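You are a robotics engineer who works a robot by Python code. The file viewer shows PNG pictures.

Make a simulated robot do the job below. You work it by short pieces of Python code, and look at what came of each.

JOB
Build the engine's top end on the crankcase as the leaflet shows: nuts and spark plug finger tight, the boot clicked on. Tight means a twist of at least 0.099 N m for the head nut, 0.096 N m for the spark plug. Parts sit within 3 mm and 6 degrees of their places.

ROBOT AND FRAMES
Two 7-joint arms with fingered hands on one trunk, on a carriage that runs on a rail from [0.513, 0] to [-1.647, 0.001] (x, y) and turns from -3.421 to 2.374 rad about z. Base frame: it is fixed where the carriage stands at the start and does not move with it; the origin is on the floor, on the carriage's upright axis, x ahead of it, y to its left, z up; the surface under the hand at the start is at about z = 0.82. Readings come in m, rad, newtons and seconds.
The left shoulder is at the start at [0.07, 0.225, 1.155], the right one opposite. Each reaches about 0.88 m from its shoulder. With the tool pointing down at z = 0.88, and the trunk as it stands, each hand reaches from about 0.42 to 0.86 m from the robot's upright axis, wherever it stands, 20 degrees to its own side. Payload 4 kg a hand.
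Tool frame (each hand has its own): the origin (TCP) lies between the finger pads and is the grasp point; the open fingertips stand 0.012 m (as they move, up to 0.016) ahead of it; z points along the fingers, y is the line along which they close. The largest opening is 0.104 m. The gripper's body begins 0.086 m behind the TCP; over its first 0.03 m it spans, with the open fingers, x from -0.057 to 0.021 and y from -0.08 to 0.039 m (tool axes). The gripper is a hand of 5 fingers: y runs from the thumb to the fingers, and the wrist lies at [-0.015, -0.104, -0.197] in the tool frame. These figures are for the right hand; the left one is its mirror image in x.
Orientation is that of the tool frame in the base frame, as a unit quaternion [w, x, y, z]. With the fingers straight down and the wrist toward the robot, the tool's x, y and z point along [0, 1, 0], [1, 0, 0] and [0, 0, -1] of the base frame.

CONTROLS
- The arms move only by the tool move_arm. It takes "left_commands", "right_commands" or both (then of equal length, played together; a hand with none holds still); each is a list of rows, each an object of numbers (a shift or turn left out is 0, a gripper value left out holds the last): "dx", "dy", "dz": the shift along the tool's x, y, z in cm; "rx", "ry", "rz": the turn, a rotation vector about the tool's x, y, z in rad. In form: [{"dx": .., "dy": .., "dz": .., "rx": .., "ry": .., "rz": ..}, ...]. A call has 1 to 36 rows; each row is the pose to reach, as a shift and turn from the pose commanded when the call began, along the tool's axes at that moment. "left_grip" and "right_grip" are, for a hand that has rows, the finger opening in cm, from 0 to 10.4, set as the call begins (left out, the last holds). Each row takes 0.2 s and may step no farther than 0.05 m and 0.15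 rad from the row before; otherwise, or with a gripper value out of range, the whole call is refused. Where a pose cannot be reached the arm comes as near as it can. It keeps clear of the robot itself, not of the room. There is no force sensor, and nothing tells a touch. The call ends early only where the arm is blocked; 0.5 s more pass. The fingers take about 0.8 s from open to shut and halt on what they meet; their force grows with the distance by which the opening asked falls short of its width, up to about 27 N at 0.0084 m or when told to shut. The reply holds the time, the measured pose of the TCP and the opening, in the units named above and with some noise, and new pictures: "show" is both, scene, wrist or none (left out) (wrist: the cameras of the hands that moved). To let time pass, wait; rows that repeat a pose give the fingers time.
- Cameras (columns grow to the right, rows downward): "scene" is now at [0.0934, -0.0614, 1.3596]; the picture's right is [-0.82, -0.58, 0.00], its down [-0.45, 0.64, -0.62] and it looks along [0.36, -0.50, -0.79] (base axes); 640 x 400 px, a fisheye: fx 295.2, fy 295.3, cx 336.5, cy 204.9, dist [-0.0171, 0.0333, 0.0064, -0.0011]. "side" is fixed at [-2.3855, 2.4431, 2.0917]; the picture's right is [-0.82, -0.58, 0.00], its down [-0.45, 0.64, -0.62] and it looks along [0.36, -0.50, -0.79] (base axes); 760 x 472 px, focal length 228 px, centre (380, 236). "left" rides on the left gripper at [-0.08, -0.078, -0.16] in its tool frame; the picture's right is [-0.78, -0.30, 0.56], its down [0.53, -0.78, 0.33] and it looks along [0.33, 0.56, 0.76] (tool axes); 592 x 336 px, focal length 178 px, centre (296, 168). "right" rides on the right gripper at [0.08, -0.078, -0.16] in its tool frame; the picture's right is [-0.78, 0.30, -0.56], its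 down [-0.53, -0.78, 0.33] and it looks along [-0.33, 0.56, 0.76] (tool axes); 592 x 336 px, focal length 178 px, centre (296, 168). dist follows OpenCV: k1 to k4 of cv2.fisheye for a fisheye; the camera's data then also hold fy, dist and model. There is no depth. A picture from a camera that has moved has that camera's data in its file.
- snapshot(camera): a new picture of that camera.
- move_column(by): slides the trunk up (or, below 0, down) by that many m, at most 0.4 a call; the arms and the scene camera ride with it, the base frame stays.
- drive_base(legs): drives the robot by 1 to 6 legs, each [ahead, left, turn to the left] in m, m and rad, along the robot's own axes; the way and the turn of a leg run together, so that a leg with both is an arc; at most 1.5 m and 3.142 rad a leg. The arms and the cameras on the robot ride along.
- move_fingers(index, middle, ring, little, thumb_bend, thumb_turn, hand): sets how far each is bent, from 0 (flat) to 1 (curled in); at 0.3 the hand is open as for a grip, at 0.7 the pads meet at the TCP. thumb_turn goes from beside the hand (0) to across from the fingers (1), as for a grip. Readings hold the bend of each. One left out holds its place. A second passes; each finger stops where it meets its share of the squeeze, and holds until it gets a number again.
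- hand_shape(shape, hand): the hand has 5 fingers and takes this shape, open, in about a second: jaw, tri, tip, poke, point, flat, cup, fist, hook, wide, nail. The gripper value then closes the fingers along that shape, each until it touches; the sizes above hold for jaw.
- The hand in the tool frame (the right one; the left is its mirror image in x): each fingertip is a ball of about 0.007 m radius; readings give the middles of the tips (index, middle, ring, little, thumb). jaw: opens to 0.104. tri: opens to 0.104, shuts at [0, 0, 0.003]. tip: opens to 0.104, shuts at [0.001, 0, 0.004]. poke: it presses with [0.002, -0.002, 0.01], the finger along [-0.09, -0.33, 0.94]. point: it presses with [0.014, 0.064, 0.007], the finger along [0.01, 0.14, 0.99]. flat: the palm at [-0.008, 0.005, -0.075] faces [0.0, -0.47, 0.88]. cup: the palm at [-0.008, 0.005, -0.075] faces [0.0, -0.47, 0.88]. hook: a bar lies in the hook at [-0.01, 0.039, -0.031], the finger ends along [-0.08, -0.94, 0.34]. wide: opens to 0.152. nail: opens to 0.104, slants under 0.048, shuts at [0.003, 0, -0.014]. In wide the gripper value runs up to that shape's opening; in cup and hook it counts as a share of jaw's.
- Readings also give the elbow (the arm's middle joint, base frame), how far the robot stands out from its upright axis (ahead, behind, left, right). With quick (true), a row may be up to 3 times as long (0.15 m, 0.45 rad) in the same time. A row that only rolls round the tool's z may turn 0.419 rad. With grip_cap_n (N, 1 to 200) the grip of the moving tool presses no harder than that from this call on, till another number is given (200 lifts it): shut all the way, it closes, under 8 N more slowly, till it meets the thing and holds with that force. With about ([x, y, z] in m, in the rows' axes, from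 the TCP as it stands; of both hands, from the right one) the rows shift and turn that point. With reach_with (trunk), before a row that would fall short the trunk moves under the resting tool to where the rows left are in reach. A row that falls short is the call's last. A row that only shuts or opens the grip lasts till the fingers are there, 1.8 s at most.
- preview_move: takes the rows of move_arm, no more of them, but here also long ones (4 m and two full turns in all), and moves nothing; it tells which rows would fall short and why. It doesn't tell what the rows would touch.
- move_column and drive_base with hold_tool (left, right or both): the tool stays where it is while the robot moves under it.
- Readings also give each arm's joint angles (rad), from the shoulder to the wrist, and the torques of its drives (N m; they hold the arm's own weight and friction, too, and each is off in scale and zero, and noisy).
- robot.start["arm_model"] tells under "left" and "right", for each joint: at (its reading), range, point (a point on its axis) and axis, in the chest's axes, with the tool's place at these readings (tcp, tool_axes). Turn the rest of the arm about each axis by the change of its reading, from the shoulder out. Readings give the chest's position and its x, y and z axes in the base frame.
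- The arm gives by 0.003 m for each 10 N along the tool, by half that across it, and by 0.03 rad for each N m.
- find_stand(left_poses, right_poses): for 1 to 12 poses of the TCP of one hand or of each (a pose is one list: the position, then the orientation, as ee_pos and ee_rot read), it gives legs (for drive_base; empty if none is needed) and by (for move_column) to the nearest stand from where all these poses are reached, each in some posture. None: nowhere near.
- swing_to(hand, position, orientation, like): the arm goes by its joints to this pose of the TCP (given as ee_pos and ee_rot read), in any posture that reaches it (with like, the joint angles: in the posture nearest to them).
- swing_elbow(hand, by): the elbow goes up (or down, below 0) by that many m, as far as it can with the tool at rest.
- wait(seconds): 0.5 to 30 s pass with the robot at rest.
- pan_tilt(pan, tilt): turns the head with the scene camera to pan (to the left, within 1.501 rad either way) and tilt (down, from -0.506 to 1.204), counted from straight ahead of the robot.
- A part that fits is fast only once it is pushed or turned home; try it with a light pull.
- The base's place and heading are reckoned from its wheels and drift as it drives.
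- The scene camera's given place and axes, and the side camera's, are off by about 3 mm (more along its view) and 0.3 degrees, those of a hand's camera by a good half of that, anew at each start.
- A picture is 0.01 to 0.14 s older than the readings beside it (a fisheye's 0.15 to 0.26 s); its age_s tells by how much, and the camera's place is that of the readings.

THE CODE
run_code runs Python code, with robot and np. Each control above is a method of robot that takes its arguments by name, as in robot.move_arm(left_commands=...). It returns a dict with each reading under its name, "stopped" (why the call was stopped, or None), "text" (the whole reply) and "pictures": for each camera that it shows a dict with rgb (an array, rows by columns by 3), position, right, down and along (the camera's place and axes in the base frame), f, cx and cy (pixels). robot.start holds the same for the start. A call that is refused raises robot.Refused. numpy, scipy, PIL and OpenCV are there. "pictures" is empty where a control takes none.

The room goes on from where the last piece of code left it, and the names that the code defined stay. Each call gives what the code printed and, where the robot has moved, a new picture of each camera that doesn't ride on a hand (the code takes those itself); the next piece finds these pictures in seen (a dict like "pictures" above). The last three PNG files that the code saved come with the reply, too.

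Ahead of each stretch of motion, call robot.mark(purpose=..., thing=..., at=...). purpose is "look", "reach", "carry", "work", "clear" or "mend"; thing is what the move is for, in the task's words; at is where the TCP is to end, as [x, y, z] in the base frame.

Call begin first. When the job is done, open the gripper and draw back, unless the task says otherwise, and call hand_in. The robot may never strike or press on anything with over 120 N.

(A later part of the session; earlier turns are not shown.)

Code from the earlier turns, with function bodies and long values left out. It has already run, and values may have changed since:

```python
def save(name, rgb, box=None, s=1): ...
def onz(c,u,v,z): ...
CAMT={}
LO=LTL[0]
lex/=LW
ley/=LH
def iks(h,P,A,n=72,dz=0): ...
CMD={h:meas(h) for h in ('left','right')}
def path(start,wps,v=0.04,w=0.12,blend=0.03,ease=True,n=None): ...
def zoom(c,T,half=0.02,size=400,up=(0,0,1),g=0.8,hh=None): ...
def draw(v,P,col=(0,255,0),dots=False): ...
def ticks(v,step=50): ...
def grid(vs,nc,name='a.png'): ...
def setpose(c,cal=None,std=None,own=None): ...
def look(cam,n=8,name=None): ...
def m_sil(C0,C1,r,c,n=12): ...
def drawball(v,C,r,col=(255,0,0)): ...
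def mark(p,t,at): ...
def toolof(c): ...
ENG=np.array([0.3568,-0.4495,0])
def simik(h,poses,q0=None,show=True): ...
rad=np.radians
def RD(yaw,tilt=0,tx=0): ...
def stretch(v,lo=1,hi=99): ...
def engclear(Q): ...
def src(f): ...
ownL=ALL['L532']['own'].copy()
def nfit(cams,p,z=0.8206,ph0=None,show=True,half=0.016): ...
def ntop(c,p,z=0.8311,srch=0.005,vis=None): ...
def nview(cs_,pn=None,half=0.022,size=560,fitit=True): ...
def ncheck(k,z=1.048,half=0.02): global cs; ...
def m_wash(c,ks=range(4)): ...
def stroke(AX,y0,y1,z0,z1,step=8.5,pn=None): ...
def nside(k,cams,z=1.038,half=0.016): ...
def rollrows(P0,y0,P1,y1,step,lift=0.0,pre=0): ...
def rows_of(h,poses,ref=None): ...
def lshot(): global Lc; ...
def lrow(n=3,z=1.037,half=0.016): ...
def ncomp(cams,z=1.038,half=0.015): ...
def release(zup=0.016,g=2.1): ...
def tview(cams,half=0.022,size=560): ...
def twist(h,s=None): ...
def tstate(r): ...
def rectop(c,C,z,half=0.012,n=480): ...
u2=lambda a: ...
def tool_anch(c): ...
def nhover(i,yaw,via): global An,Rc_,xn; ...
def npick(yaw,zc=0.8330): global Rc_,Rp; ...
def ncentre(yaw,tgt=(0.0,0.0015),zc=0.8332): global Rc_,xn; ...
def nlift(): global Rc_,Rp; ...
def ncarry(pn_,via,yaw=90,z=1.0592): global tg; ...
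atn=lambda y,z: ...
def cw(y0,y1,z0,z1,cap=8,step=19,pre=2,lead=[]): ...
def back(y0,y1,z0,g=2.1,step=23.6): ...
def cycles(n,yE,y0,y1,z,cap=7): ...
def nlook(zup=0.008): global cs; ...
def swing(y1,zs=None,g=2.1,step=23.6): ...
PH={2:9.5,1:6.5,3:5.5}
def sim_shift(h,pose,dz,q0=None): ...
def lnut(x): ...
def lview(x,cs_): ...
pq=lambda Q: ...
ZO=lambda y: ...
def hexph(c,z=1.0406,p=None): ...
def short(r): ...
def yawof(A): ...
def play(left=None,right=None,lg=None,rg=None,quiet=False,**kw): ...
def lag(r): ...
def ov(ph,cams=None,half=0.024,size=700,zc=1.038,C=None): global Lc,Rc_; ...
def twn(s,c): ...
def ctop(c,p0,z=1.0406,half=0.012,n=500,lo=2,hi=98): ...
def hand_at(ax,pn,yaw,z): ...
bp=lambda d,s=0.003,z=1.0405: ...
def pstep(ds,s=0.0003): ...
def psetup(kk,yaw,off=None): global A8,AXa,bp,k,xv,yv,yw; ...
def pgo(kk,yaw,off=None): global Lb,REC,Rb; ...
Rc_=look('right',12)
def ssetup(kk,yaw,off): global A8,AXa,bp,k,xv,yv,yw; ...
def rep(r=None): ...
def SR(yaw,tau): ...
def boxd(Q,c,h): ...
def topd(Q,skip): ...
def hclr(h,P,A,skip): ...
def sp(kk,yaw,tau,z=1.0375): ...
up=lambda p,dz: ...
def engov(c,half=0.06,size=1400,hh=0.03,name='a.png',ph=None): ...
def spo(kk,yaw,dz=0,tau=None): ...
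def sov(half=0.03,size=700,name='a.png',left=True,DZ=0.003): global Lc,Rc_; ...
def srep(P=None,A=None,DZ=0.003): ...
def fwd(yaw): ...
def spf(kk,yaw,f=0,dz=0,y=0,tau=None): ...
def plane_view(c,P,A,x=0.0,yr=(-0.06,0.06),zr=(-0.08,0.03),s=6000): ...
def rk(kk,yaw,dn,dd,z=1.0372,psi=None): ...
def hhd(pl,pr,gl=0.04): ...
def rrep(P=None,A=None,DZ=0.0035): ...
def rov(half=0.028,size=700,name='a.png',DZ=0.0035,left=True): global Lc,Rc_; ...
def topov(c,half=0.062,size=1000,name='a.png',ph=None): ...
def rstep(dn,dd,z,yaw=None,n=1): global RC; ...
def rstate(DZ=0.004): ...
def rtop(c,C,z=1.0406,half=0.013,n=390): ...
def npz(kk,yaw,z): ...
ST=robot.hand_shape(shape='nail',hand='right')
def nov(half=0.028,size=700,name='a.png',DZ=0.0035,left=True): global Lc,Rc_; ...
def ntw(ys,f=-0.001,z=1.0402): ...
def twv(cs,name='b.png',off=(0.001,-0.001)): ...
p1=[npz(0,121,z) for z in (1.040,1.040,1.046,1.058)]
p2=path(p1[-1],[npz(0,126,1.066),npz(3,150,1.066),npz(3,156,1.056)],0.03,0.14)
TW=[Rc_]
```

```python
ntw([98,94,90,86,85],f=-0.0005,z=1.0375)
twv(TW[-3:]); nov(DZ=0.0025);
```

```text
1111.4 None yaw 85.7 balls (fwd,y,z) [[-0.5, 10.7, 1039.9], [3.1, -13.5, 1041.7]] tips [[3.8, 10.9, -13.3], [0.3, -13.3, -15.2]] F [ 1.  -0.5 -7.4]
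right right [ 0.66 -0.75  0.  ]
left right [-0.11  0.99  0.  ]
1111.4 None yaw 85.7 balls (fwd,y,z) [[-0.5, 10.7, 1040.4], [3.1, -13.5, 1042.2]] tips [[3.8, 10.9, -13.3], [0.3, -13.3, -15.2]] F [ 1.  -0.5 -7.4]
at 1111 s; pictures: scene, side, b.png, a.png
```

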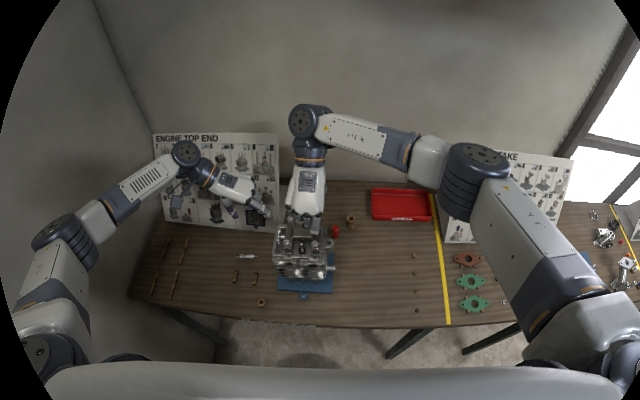

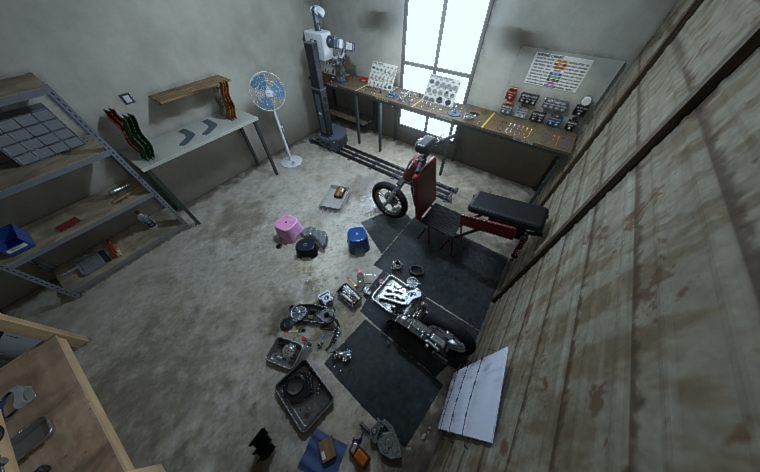

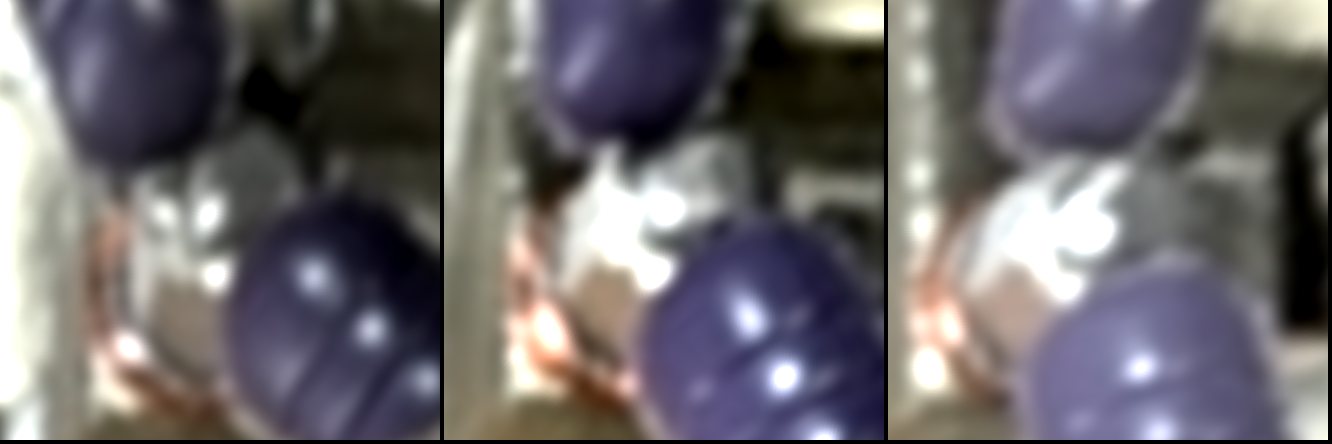

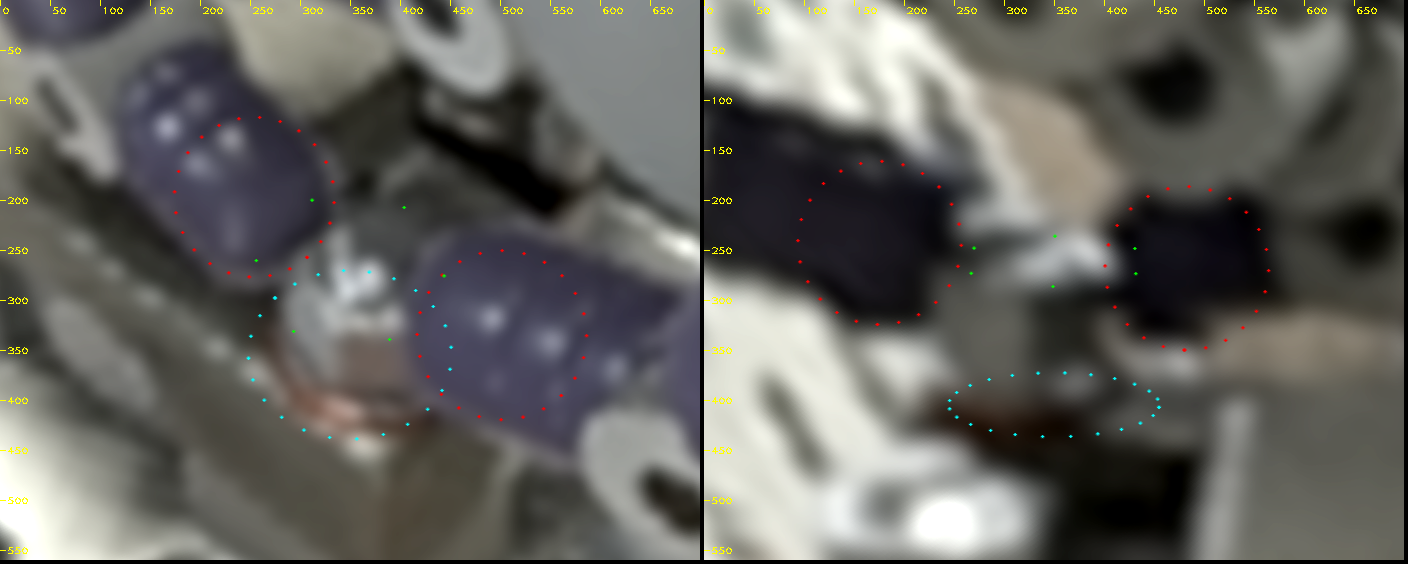

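```python
PH[3]=10
p1=[npz(3,86,z) for z in (1.040,1.040,1.046,1.058)]
mark('clear','head nut D',p1[-1][0])
r=play(right=p1,rg=2.3,quiet=True)
p2=path(p1[-1],[npz(3,89,1.064),npz(2,100,1.064),npz(2,103,1.056)],0.03,0.14)
k=2; PH[2]=13; mark('reach','head nut C',npz(2,103,1.04)[0])
r=play(right=p2+[p2[-1]]); nov(DZ=0.0025);
v=topov(Rc_,name='b.png')
```

```text
t 1114.1 stopped: None
  right [ 0.33  -0.418  1.044] err [ 1.6  1.3 -1.2] [-0.   0.2 -0. ] gap 0.0234 F [ 0.2  0.2 -0.8] q [1.31, 0.03, -1.61, 1.24, -1.25, 1.77, 1.08]
right right [ 0.85 -0.52  0.  ]
left right [ 0.1  1.  -0. ]
1114.1 None yaw 102.9 balls (fwd,y,z) [[1.4, 19.3, 1055.9], [2.2, -19.9, 1057.7]] tips [[2.5, 19.3, -13.5], [1.7, -19.9, -15.4]] F [ 0.3  0.1 -0.8]
at 1114 s; pictures: scene, side, a.png, b.png
```

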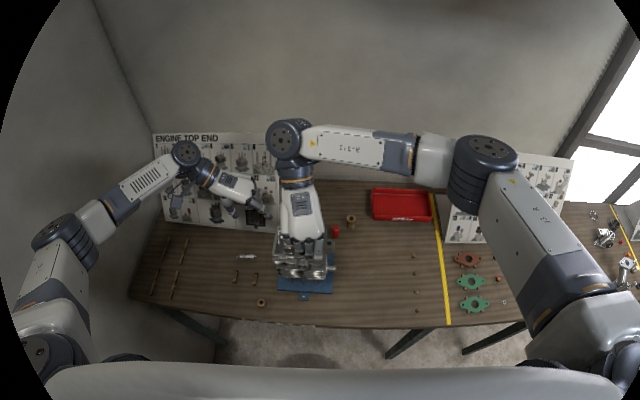

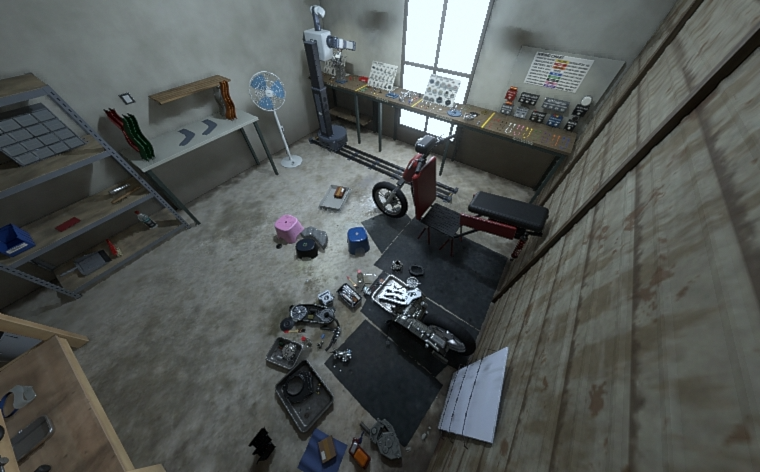

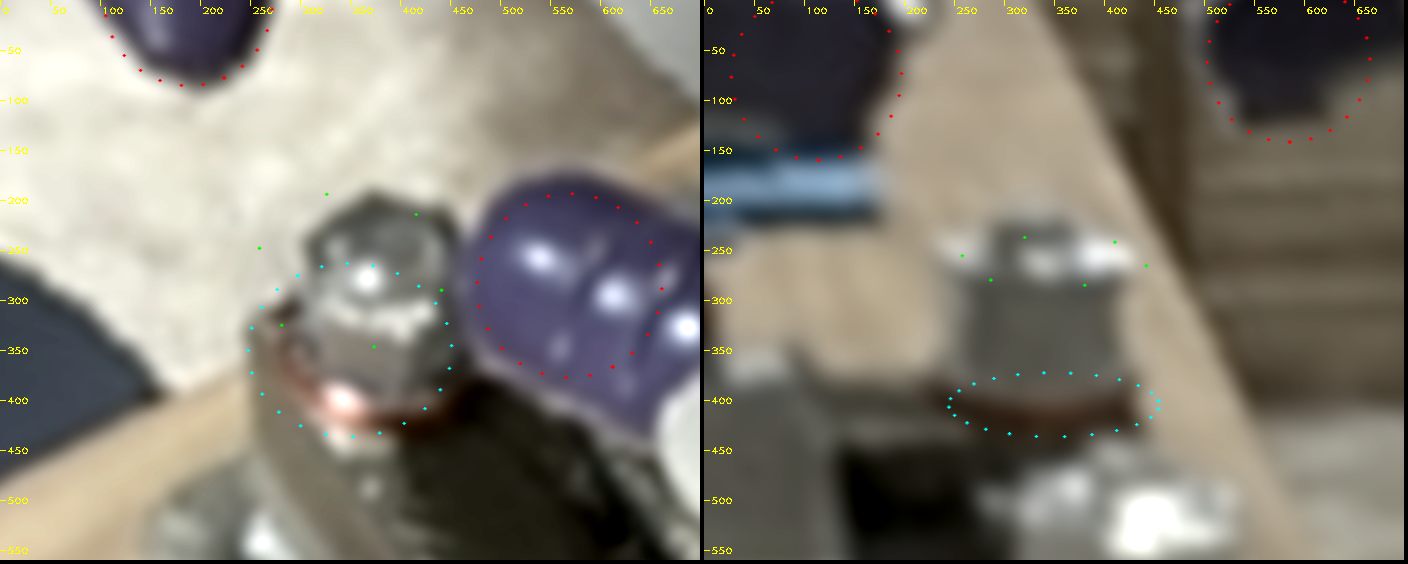

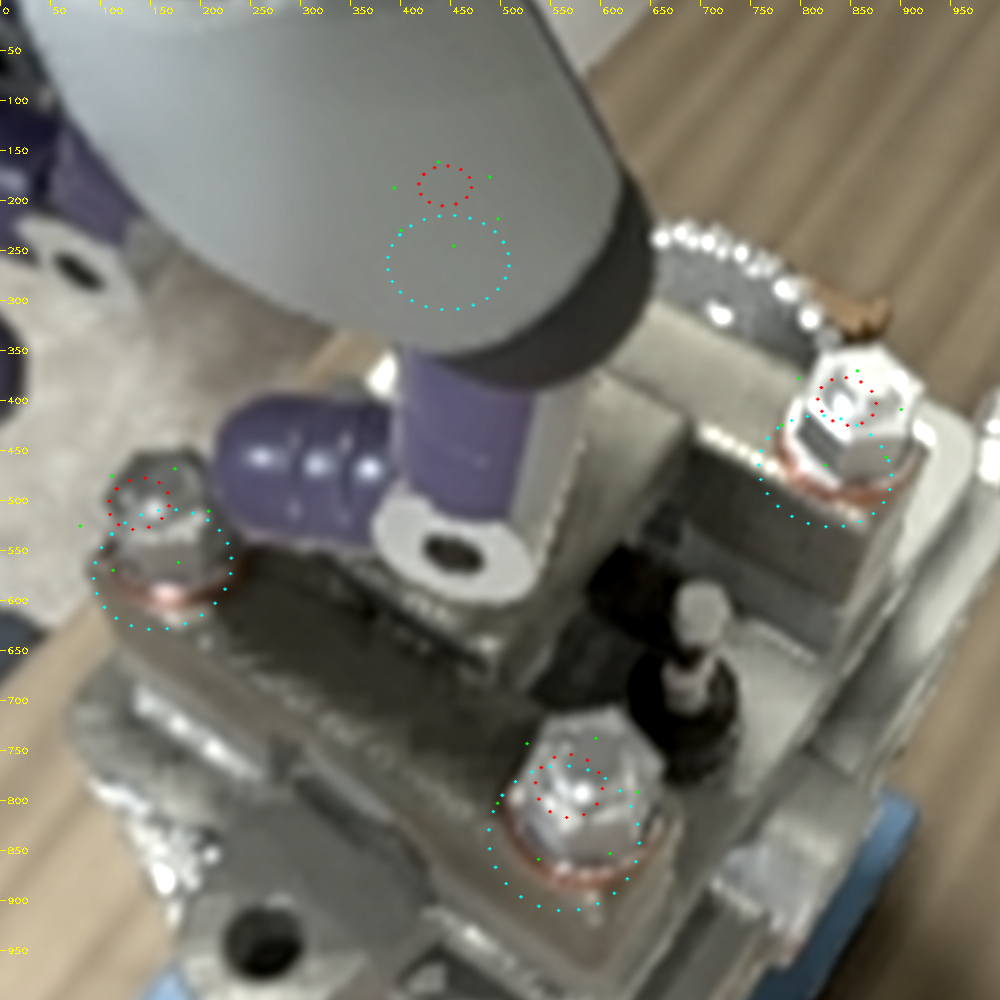

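```python
PH[2]=10.5
r=play(right=[npz(2,101,z) for z in (1.049,1.043,1.039,1.039)],quiet=True); srep(*toolof(look('right',8)))
mark('work','head nut C',npz(2,32,1.04)[0])
r=play(right=[npz(2,101,1.039)],rg=0,grip_cap_n=27,quiet=True); TW=[look('right',10)]; srep(*toolof(TW[0]))
t=np.array(ST['right_fingertips']); gap=t[0,1]-t[4,1]
if 0.021<gap<0.026:
    ntw([98,92,86,80,74,68,64],f=0.0,z=1.0383)
    NO=np.array([-0.0008,-0.0004,0.003])
    ntw([61,56,51,47,46],f=-0.0005,z=1.038)
twv(TW); nov(DZ=0.0025);
```

```text
1115.1 None yaw 101.3 balls (fwd,y,z) [[3.3, 20.0, 1038.2], [4.1, -19.2, 1040.0]] tips [[2.5, 19.3, -13.5], [1.7, -19.9, -15.4]] F [ 0.1 -0.3 -0.8]
1116.6 None yaw 101.4 balls (fwd,y,z) [[1.9, 10.5, 1038.6], [3.4, -12.8, 1041.1]] tips [[3.2, 10.3, -11.9], [1.7, -13.0, -14.5]] F [-0.9  0.9 -2.3]
1118.4 None yaw 64.3 balls (fwd,y,z) [[-0.1, 10.6, 1038.2], [3.5, -12.4, 1039.9]] tips [[4.4, 10.2, -13.2], [0.8, -12.8, -15.0]] F [-3.4 -2.  -1.8]
1119.7 None yaw 46.8 balls (fwd,y,z) [[0.1, 12.4, 1037.3], [3.5, -10.8, 1040.4]] tips [[4.2, 10.4, -12.0], [0.8, -12.8, -15.0]] F [-1.7 -4.  -2. ]
right right [ 0.03 -1.    0.  ]
left right [ 0.1  1.  -0. ]
1119.7 None yaw 46.8 balls (fwd,y,z) [[0.1, 12.4, 1037.8], [3.5, -10.8, 1040.9]] tips [[4.2, 10.4, -12.0], [0.8, -12.8, -15.0]] F [-1.7 -4.  -2. ]
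at 1120 s; pictures: scene, side, b.png, a.png
```

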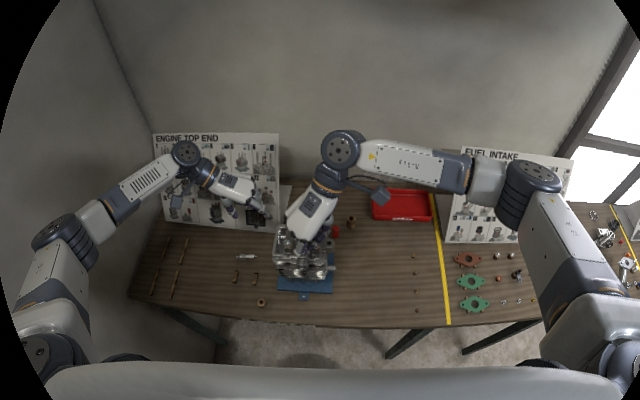

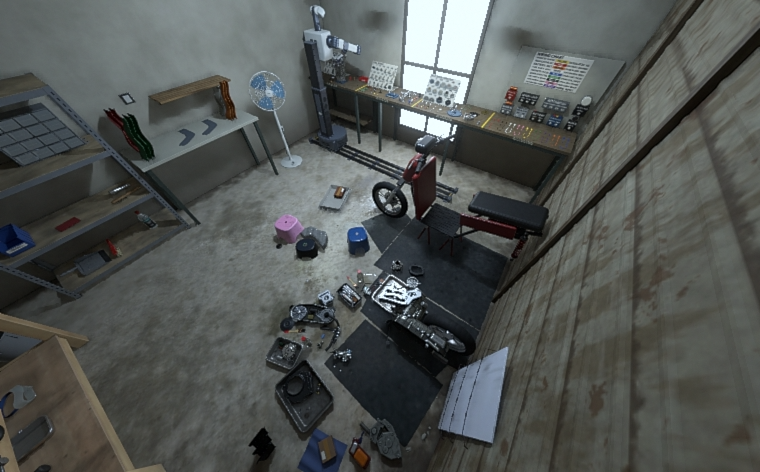

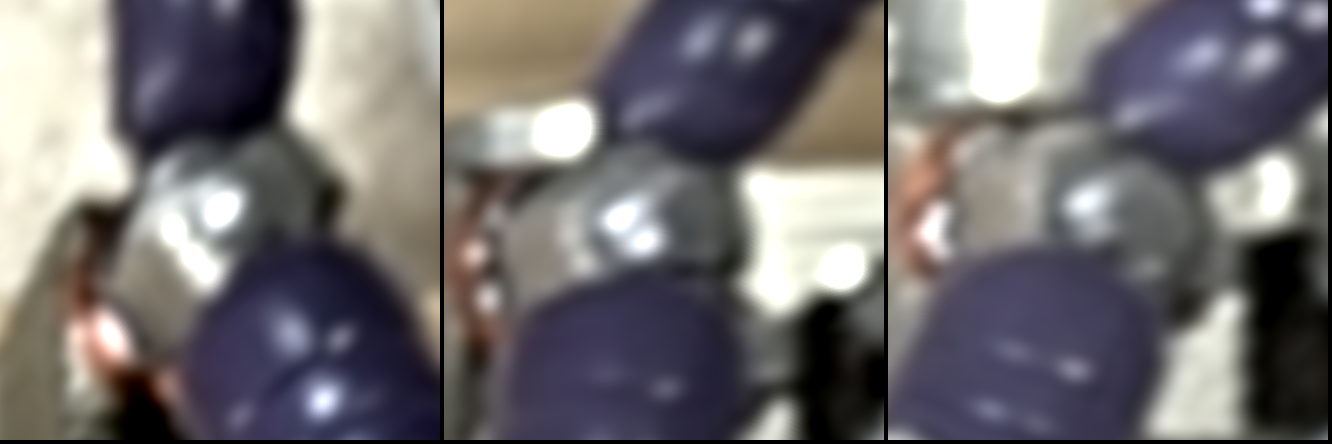

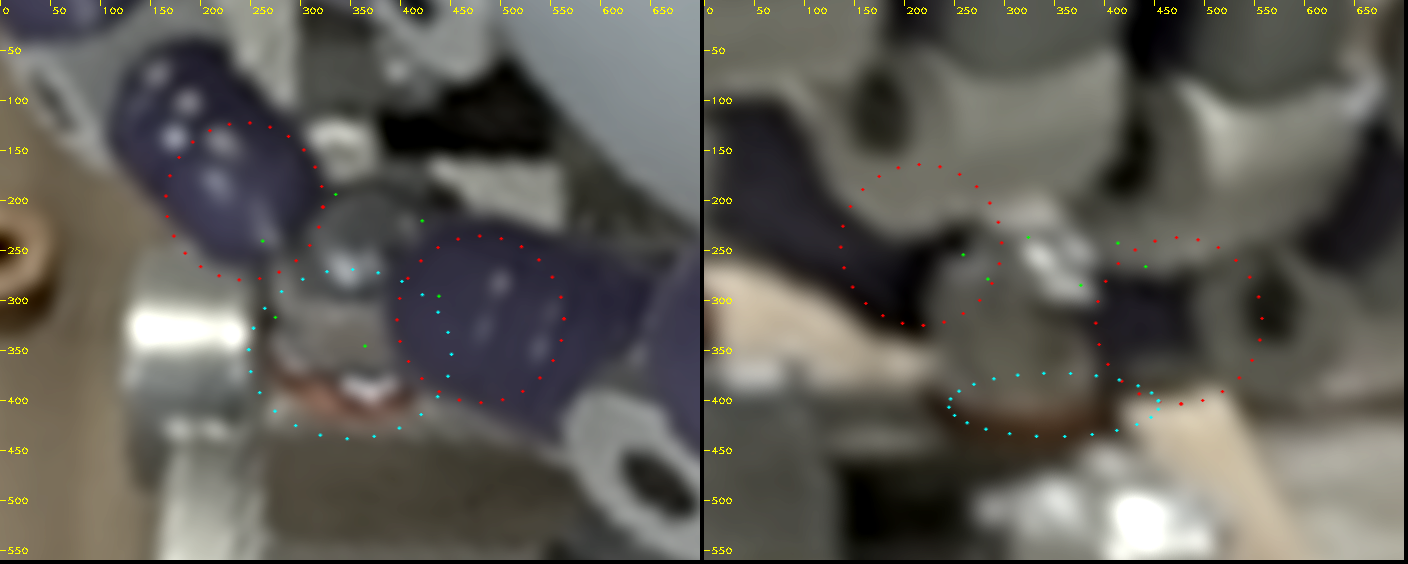

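```python
NO=np.array([-0.0002,0.0003,0.003])
ntw([44,40,36,32,30],f=-0.0003,z=1.038)
twv(TW[-3:]); nov(DZ=0.0025);
```

```text
1121.1 None yaw 30.6 balls (fwd,y,z) [[0.6, 12.7, 1038.1], [4.6, -11.0, 1041.7]] tips [[4.2, 10.4, -12.0], [0.2, -13.3, -15.5]] F [-1.6 -1.7 -2.2]
right right [-0.26 -0.97  0.  ]
left right [ 0.1   0.99 -0.  ]
1121.1 None yaw 30.6 balls (fwd,y,z) [[0.6, 12.7, 1038.6], [4.6, -11.0, 1042.2]] tips [[4.2, 10.4, -12.0], [0.2, -13.3, -15.5]] F [-1.6 -1.7 -2.2]
at 1121 s; pictures: scene, side, b.png, a.png
```

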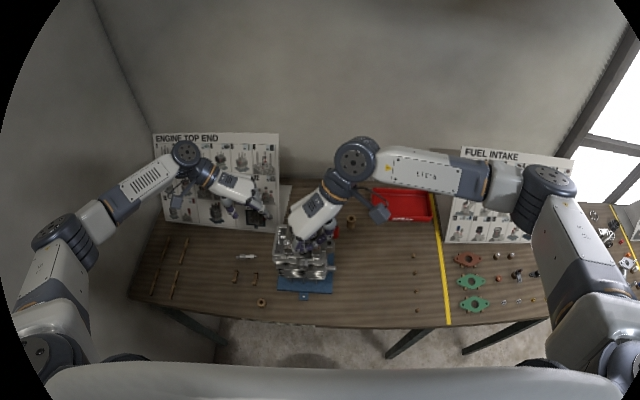

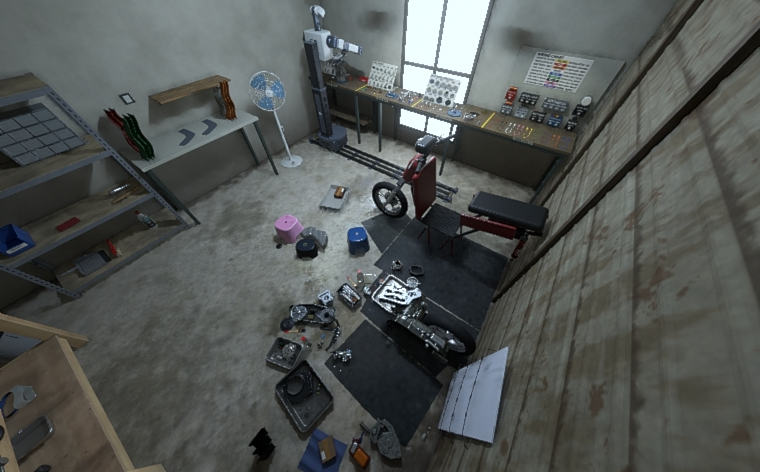

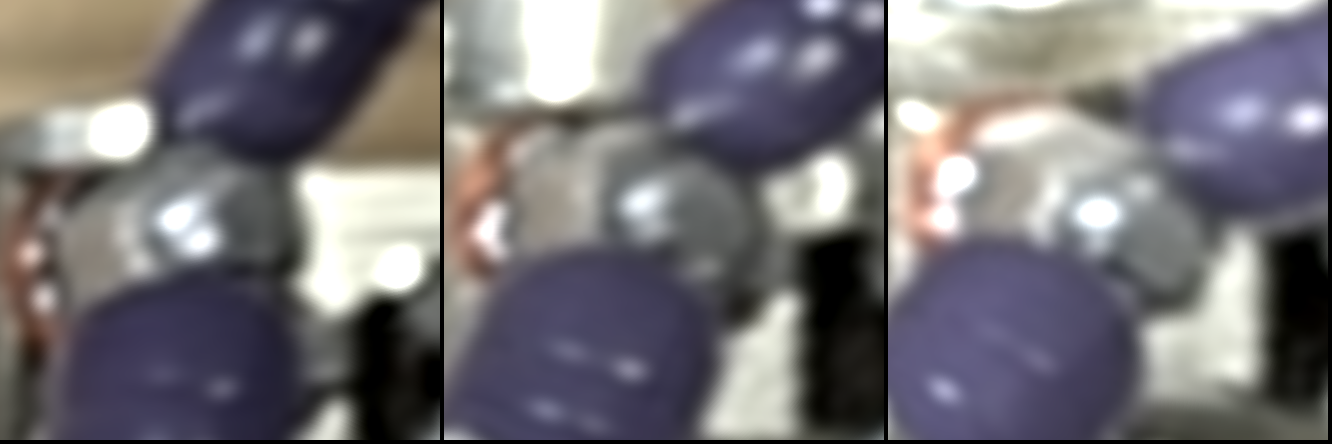

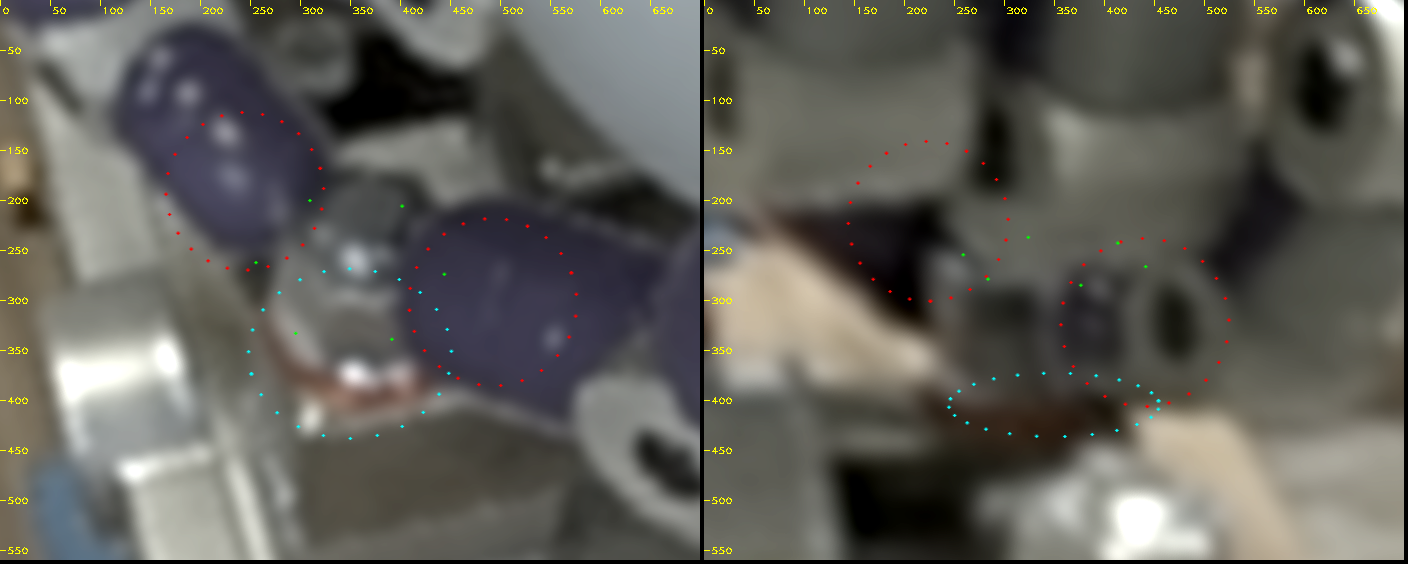

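```python
ntw([28,24,20,18],f=-0.0005,z=1.038)
twv(TW[-3:]); nov(DZ=0.003);
```

```text
1122.4 None yaw 18.4 balls (fwd,y,z) [[0.8, 13.5, 1037.2], [5.5, -11.6, 1040.6]] tips [[3.0, 11.4, -11.5], [-1.8, -13.7, -14.7]] F [-2.2 -3.3 -1.8]
right right [-0.47 -0.88  0.  ]
left right [ 0.1   0.99 -0.  ]
1122.4 None yaw 18.4 balls (fwd,y,z) [[0.8, 13.5, 1037.2], [5.5, -11.6, 1040.6]] tips [[3.0, 11.4, -11.5], [-1.8, -13.7, -14.7]] F [-2.2 -3.3 -1.8]
at 1122 s; pictures: scene, side, b.png, a.png
```

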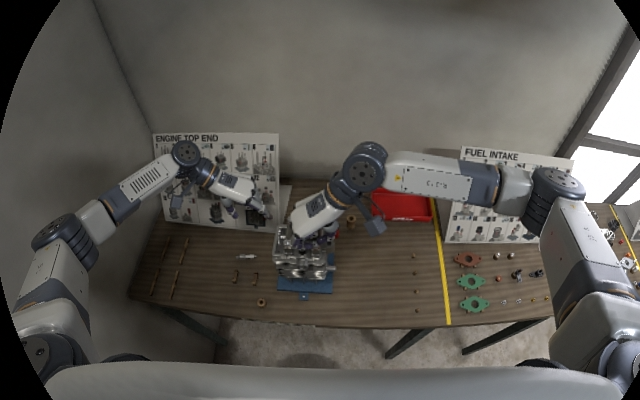

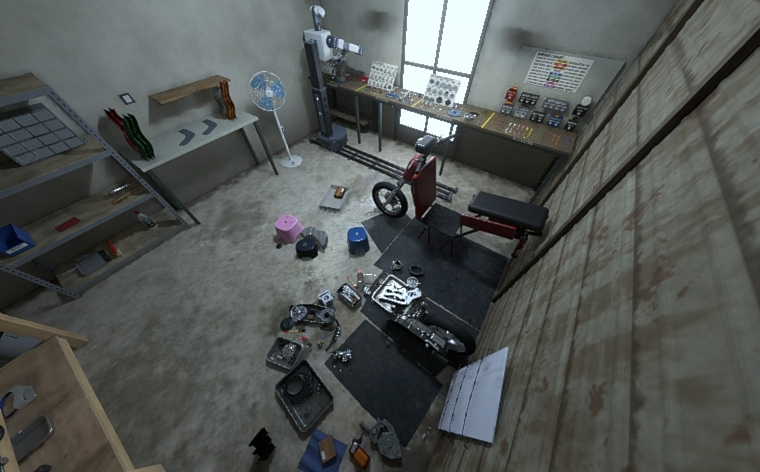

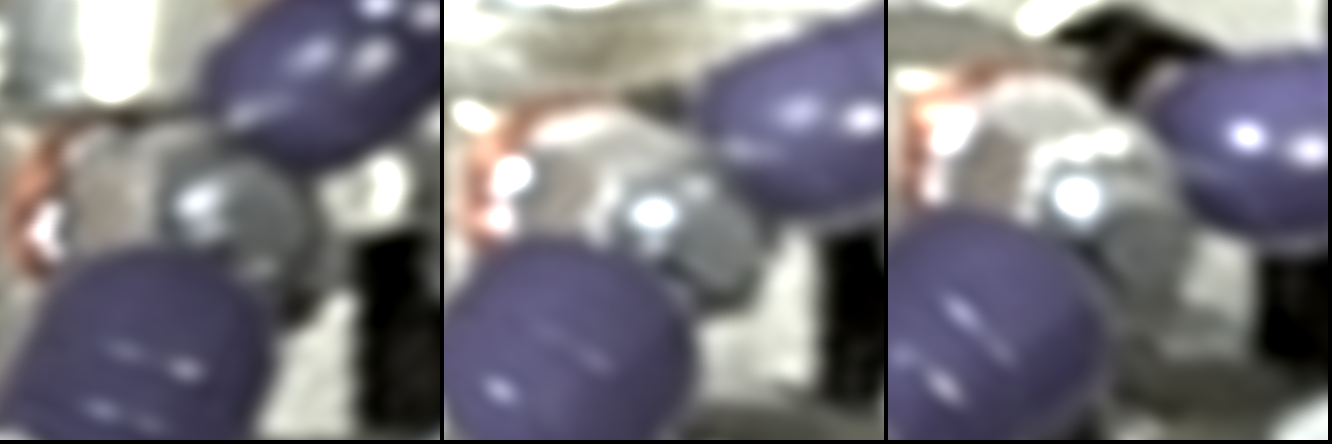

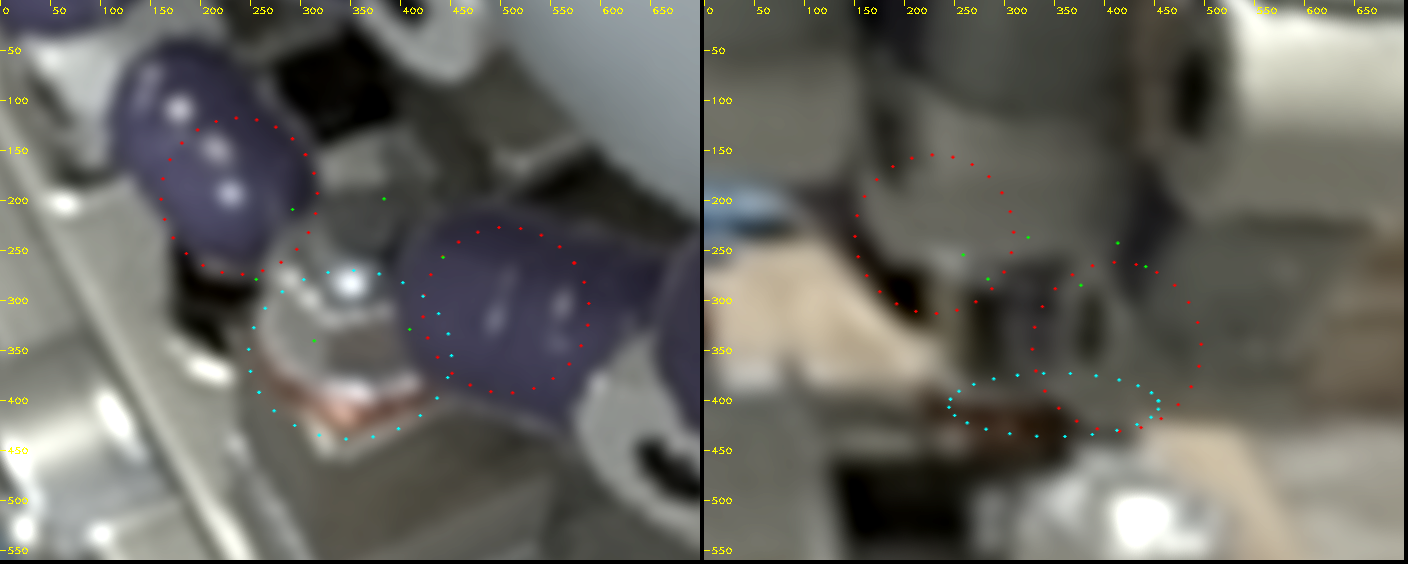

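```python
PH[2]=10
Lc=look('left',16); Lc['own']=ownL.copy(); setpose(Lc); S=look('scene',12); Rc_=look('right',12)
PLG=np.array([0.545,-0.4805,0.829])
v1=stretch(zoom(Lc,PLG,0.05,700,up=(0,-1,0)),0.5,99.8); ticks(v1,50)
v2=stretch(zoom(S,PLG,0.05,700,up=(0,-1,0)),0.5,99.8); ticks(v2,50)
v3=stretch(zoom(Rc_,ENG+[-0.0566,0,0.9944],0.04,700),0.5,99.8); ticks(v3,50)
v4=stretch(zoom(S,ENG+[-0.06,-0.05,0.9],0.12,700),0.5,99.8); ticks(v4,50)
grid([v1,v2,v3,v4],2,'a.png'); print(Lc['position'],S['position'])
import os; print([f for f in os.listdir('.') if f.endswith('.png')])
```

```text
[ 0.62  -0.449  1.122] [ 0.271 -0.124  1.576]
['a.png', 'c.png', 'b.png']
at 1122 s; pictures: a.png
```

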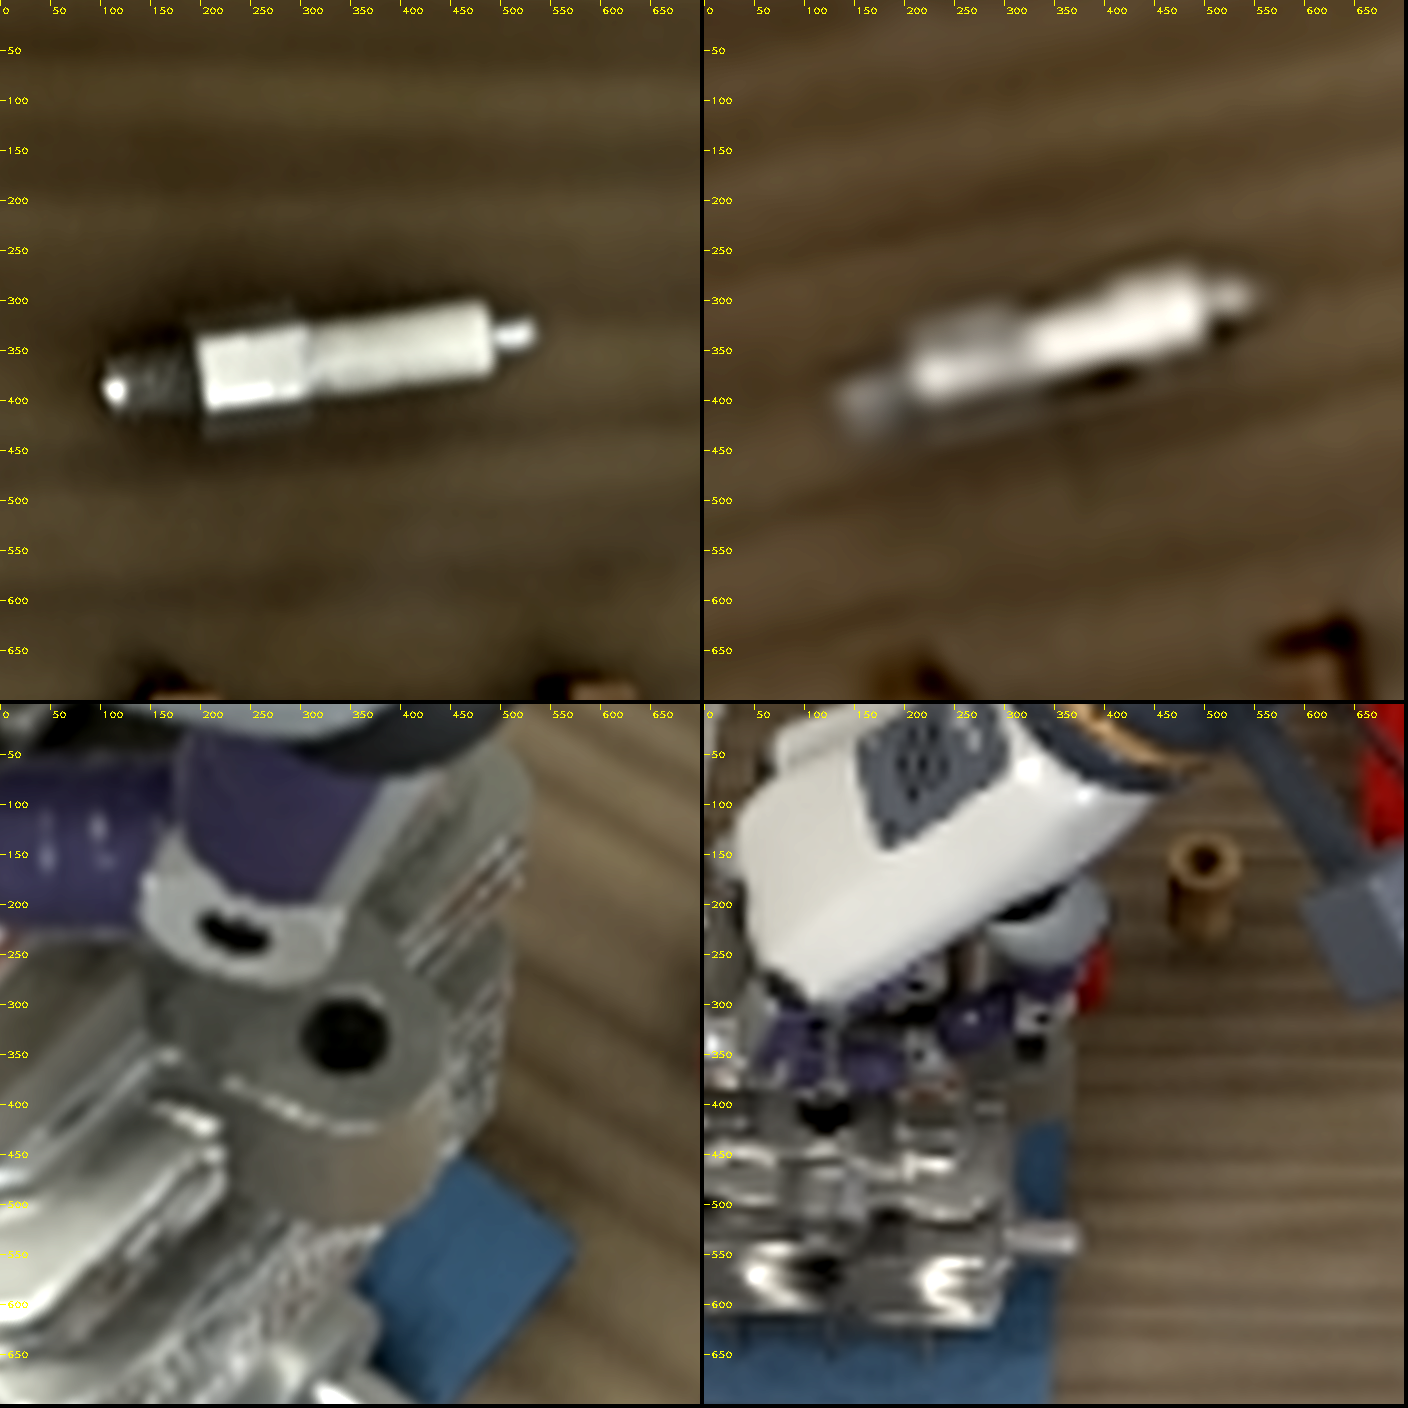

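```python
def pz(v,u,w,z): return onz(v,u,w,z)
for nm,(u,w,z) in dict(thr_end=(103,385,0.8286),hex0top=(201,372,0.8366),hex1top=(303,361,0.8366),ins_end=(491,337,0.830),term=(537,332,0.8286),hexA=(245,307,0.8286),hexB=(258,432,0.8286),insA=(420,309,0.8286),insB=(426,381,0.8286),thA=(150,347,0.8286),thB=(155,416,0.8286)).items():
    print(nm,(np.array(pz(v1,u,w,z))*1000).round(1))
print('scene',[(np.array(pz(v2,u,w,0.8286))*1000).round(1) for u,w in ((130,405),(555,293))])
BOSS=ENG+[-0.0566,0,0.9944]
for yaw in range(-360,61,30):
    o=iks('left',BOSS+[0,0,0.045],RD(yaw),72)
    if len(o):
        s=''
        for sg in (-1,1):
            oo=o[np.sign(o[:,5])==sg]
            if len(oo): m=oo[np.argmax(oo[:,10])]; s+=str(m[:7].round(2))+' m%.2f  '%m[10]
        print(yaw,s)
    else: print(yaw,'none')
print(LO,lex,ley)
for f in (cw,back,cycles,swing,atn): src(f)
```

```text
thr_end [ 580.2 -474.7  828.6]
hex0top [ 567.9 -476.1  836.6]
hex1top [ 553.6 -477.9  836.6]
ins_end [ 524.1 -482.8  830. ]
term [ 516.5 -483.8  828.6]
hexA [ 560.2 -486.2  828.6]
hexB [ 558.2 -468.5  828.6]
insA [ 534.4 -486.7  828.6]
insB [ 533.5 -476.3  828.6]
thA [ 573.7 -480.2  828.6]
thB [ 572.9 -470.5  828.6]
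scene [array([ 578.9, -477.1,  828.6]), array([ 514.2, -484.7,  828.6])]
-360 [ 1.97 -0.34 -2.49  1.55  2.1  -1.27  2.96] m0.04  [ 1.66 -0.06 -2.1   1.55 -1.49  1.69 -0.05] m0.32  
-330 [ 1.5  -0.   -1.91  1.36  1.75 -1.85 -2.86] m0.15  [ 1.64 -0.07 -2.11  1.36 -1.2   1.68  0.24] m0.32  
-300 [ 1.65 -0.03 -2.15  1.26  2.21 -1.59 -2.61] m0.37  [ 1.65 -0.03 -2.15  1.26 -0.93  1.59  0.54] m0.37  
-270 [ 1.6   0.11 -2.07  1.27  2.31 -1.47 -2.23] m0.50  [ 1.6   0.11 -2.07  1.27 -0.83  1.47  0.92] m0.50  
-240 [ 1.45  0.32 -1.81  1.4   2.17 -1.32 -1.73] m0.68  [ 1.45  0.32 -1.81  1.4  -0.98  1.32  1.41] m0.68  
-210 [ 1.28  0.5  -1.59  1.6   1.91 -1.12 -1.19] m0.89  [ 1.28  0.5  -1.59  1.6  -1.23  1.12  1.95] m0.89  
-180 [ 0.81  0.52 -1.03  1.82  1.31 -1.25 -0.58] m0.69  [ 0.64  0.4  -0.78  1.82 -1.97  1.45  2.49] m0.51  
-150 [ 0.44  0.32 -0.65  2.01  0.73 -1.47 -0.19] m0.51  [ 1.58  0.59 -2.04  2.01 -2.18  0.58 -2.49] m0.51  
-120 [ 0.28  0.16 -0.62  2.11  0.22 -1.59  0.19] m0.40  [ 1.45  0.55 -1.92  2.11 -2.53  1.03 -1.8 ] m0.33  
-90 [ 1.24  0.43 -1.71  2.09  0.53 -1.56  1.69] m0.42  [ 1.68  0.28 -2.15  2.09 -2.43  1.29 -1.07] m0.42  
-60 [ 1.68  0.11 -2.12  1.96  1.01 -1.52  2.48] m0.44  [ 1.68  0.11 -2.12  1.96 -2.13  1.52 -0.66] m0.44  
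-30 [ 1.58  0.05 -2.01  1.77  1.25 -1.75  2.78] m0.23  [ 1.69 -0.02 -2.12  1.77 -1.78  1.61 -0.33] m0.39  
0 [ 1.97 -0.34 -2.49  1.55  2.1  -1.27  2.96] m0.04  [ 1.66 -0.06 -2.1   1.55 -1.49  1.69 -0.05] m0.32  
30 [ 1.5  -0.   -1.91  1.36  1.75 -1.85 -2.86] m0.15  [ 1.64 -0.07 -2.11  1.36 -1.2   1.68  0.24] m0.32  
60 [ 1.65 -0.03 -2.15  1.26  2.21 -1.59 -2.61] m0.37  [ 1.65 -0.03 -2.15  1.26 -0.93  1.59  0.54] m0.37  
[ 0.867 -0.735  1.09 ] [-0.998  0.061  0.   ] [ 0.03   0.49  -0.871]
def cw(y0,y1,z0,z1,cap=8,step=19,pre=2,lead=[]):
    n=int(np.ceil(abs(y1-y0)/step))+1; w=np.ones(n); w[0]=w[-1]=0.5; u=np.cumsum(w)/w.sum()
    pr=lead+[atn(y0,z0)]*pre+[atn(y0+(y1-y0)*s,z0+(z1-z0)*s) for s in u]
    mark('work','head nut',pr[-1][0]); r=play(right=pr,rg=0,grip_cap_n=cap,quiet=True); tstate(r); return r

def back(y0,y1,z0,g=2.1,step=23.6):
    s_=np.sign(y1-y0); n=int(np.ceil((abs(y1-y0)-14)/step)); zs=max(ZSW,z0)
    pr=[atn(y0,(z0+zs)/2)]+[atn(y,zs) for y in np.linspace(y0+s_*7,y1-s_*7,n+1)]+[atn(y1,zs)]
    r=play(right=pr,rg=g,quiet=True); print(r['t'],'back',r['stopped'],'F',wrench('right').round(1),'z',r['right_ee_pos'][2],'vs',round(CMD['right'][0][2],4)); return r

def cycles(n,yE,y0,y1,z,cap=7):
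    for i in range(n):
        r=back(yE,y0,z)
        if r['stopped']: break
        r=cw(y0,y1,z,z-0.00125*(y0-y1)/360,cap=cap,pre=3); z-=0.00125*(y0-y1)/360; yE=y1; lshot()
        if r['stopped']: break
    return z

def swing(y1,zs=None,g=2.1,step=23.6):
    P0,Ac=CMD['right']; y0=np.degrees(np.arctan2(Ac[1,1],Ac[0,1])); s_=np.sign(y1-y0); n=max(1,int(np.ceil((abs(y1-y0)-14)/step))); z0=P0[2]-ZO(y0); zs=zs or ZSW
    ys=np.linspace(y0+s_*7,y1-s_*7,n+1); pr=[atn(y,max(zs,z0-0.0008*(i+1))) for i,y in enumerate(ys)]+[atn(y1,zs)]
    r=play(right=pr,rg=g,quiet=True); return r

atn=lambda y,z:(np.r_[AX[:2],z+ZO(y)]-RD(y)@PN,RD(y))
at 1122 s; pictures: none, as the robot has not moved
```

```python
eP=np.array([np.cos(rad(7.5)),np.sin(rad(7.5)),0]); PT=np.array([0.5796,-0.4755,0.8286])  # thread end
GPL=PT-eP*0.0497; TCL=np.array([0,0,0.0037]); print(GPL,ownL)
def lp(Q,tau=-15,yaw=-82.5): A=SR(yaw,tau); return np.asarray(Q)-A@TCL,A
pL=path(CMD['left'],[lp(GPL+[0,0,0.07]),lp(GPL+[0,0,0.028])],0.04,0.14)
o=simik('left',pL+[lp(GPL)]); print(len(pL))
camL=lambda p:p[0]+p[1]@CAMT['left'][0]
print([round(engclear(camL(p)),3) for p in pL+[lp(GPL)]])
ROBS=(np.array([0.20,-0.53,0.94]),RD(5,-10))
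p1=[npz(2,19,z) for z in (1.039,1.039,1.046,1.058)]
pR=path(p1[-1],[npz(2,18,1.072),(np.array([0.23,-0.47,1.055]),RD(10,-5)),ROBS],0.04,0.14)
o=simik('right',pR); print(len(pR),[round(float(hclr('right',*q_,9)[0])*1000) for q_ in pR])
```

```text
[ 0.53  -0.482  0.829] [ 0.004  0.002 -0.001  0.001  0.005  0.011]
[[ 0.955  0.847 -1.265  1.305  2.088 -1.109 -1.511  0.747 -0.251  1.243]
 [ 0.891  0.929 -1.273  1.418  2.077 -0.887 -1.289  0.765 -0.225  1.243]
 [ 0.853  1.002 -1.319  1.529  2.013 -0.65  -1.016  0.779 -0.204  1.249]
 [ 0.877  1.059 -1.443  1.631  1.817 -0.408 -0.597  0.789 -0.193  1.261]
 [ 0.885  1.087 -1.528  1.72   1.159 -0.287  0.269  0.794 -0.187  1.266]
 [ 0.611  1.067 -1.236  1.791  0.635 -0.464  0.872  0.79  -0.159  1.232]
 [ 0.449  1.014 -1.078  1.833  0.388 -0.662  1.22   0.78  -0.143  1.205]
 [ 0.382  0.935 -1.06   1.727  0.282 -0.641  1.3    0.764 -0.141  1.18 ]] [ 0.36   0.886 -1.063  1.639  0.239 -0.586  1.306  0.753 -0.141  1.166]
15
[np.float64(0.215), np.float64(0.206), np.float64(0.196), np.float64(0.185), np.float64(0.174), np.float64(0.162), np.float64(0.151), np.float64(0.14), np.float64(0.129), np.float64(0.119), np.float64(0.109), np.float64(0.101), np.float64(0.092), np.float64(0.074), np.float64(0.063), np.float64(0.056)]
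[[ 1.245  0.483 -1.537  1.774 -1.487  0.972  2.463 -0.081 -0.378  1.278]
 [ 1.229  0.575 -1.511  1.788 -1.451  0.958  2.41  -0.11  -0.364  1.279]
 [ 1.203  0.665 -1.481  1.783 -1.4    0.945  2.331 -0.136 -0.347  1.278]
 [ 1.163  0.72  -1.457  1.742 -1.352  0.928  2.238 -0.152 -0.333  1.272]
 [ 1.106  0.722 -1.443  1.654 -1.312  0.903  2.13  -0.153 -0.327  1.259]
 [ 1.044  0.699 -1.425  1.541 -1.266  0.883  2.011 -0.147 -0.323  1.242]
 [ 0.985  0.663 -1.398  1.41  -1.212  0.878  1.883 -0.137 -0.321  1.225]
 [ 0.957  0.64  -1.381  1.338 -1.183  0.881  1.817 -0.13  -0.32   1.216]] [ 0.957  0.64  -1.381  1.338 -1.183  0.881  1.817 -0.13  -0.32   1.216]
8 [9, 18, 44, 50, 44, 36, 46, 52]
at 1122 s; pictures: none, as the robot has not moved
```

```python
mark('clear','head nut C',p1[-1][0])
r=play(right=p1,rg=2.3,quiet=True)
mark('reach','spark plug',lp(GPL)[0])
pR=path(p1[-1],[npz(2,18,1.072),(np.array([0.23,-0.47,1.055]),RD(10,-5)),ROBS],n=13)
r=play(left=pL+[pL[-1]],right=pR,lg=2.2)
print(r['left_elbow'],r['left_fingertips'])
Lc=look('left',14); P,A=toolof(Lc)
def plugm(T,e): # thread end T, direction terminal->thread e
    out=[]
    for a,b,r_ in ((0,0.0124,0.005),(0.0124,0.0268,0.0087),(0.0268,0.0567,0.0052),(0.0567,0.0644,0.002)):
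        out.append((T-e*a,T-e*b,r_))
    return out
def drawplug(v,T,e,col=(0,255,0)):
    for a,b,r_ in plugm(T,e):
        draw(v,m_sil(a,b,r_,v,5)[0],col,True)
    draw(v,np.array([T,T-e*0.0644]),(255,255,0),True)
v=stretch(zoom(Lc,GPL+eP*0.015+[0,0,0.008],0.05,900),0.5,99.7); ticks(v,50); drawplug(v,PT,eP)
for t in np.array(ST['left_fingertips'])[[0,4]]: drawball(v,P+A@t,0.0065)
print(v['right'],v['down']); save('a.png',v['rgb'])
```

```text
t 1127.3 stopped: None
  left [ 0.531 -0.479  0.856] err [-0.2  3.  -4.4] [ 0.   0.1 -0.2] gap 0.0198 F [-0.4 -0.7 -0.7] q [0.36, 0.93, -1.03, 1.72, 0.28, -0.63, 1.28]
  right [ 0.201 -0.528  0.943] err [0.5 1.6 2.6] [-0.1  0.4  0.3] gap 0.023 F [-1.1  0.   0.8] q [0.96, 0.64, -1.38, 1.35, -1.2, 0.88, 1.84]
[0.7606, -0.1364, 1.1753] [[-0.001, 0.0179, 0.004], [0.009, -0.0037, -0.0462], [0.0255, -0.0077, -0.0555], [0.0358, -0.0071, -0.0623], [0.0001, -0.0186, 0.0032]]
[-0.777 -0.629  0.   ] [-0.563  0.695 -0.447]
at 1127 s; pictures: scene, side, a.png
```

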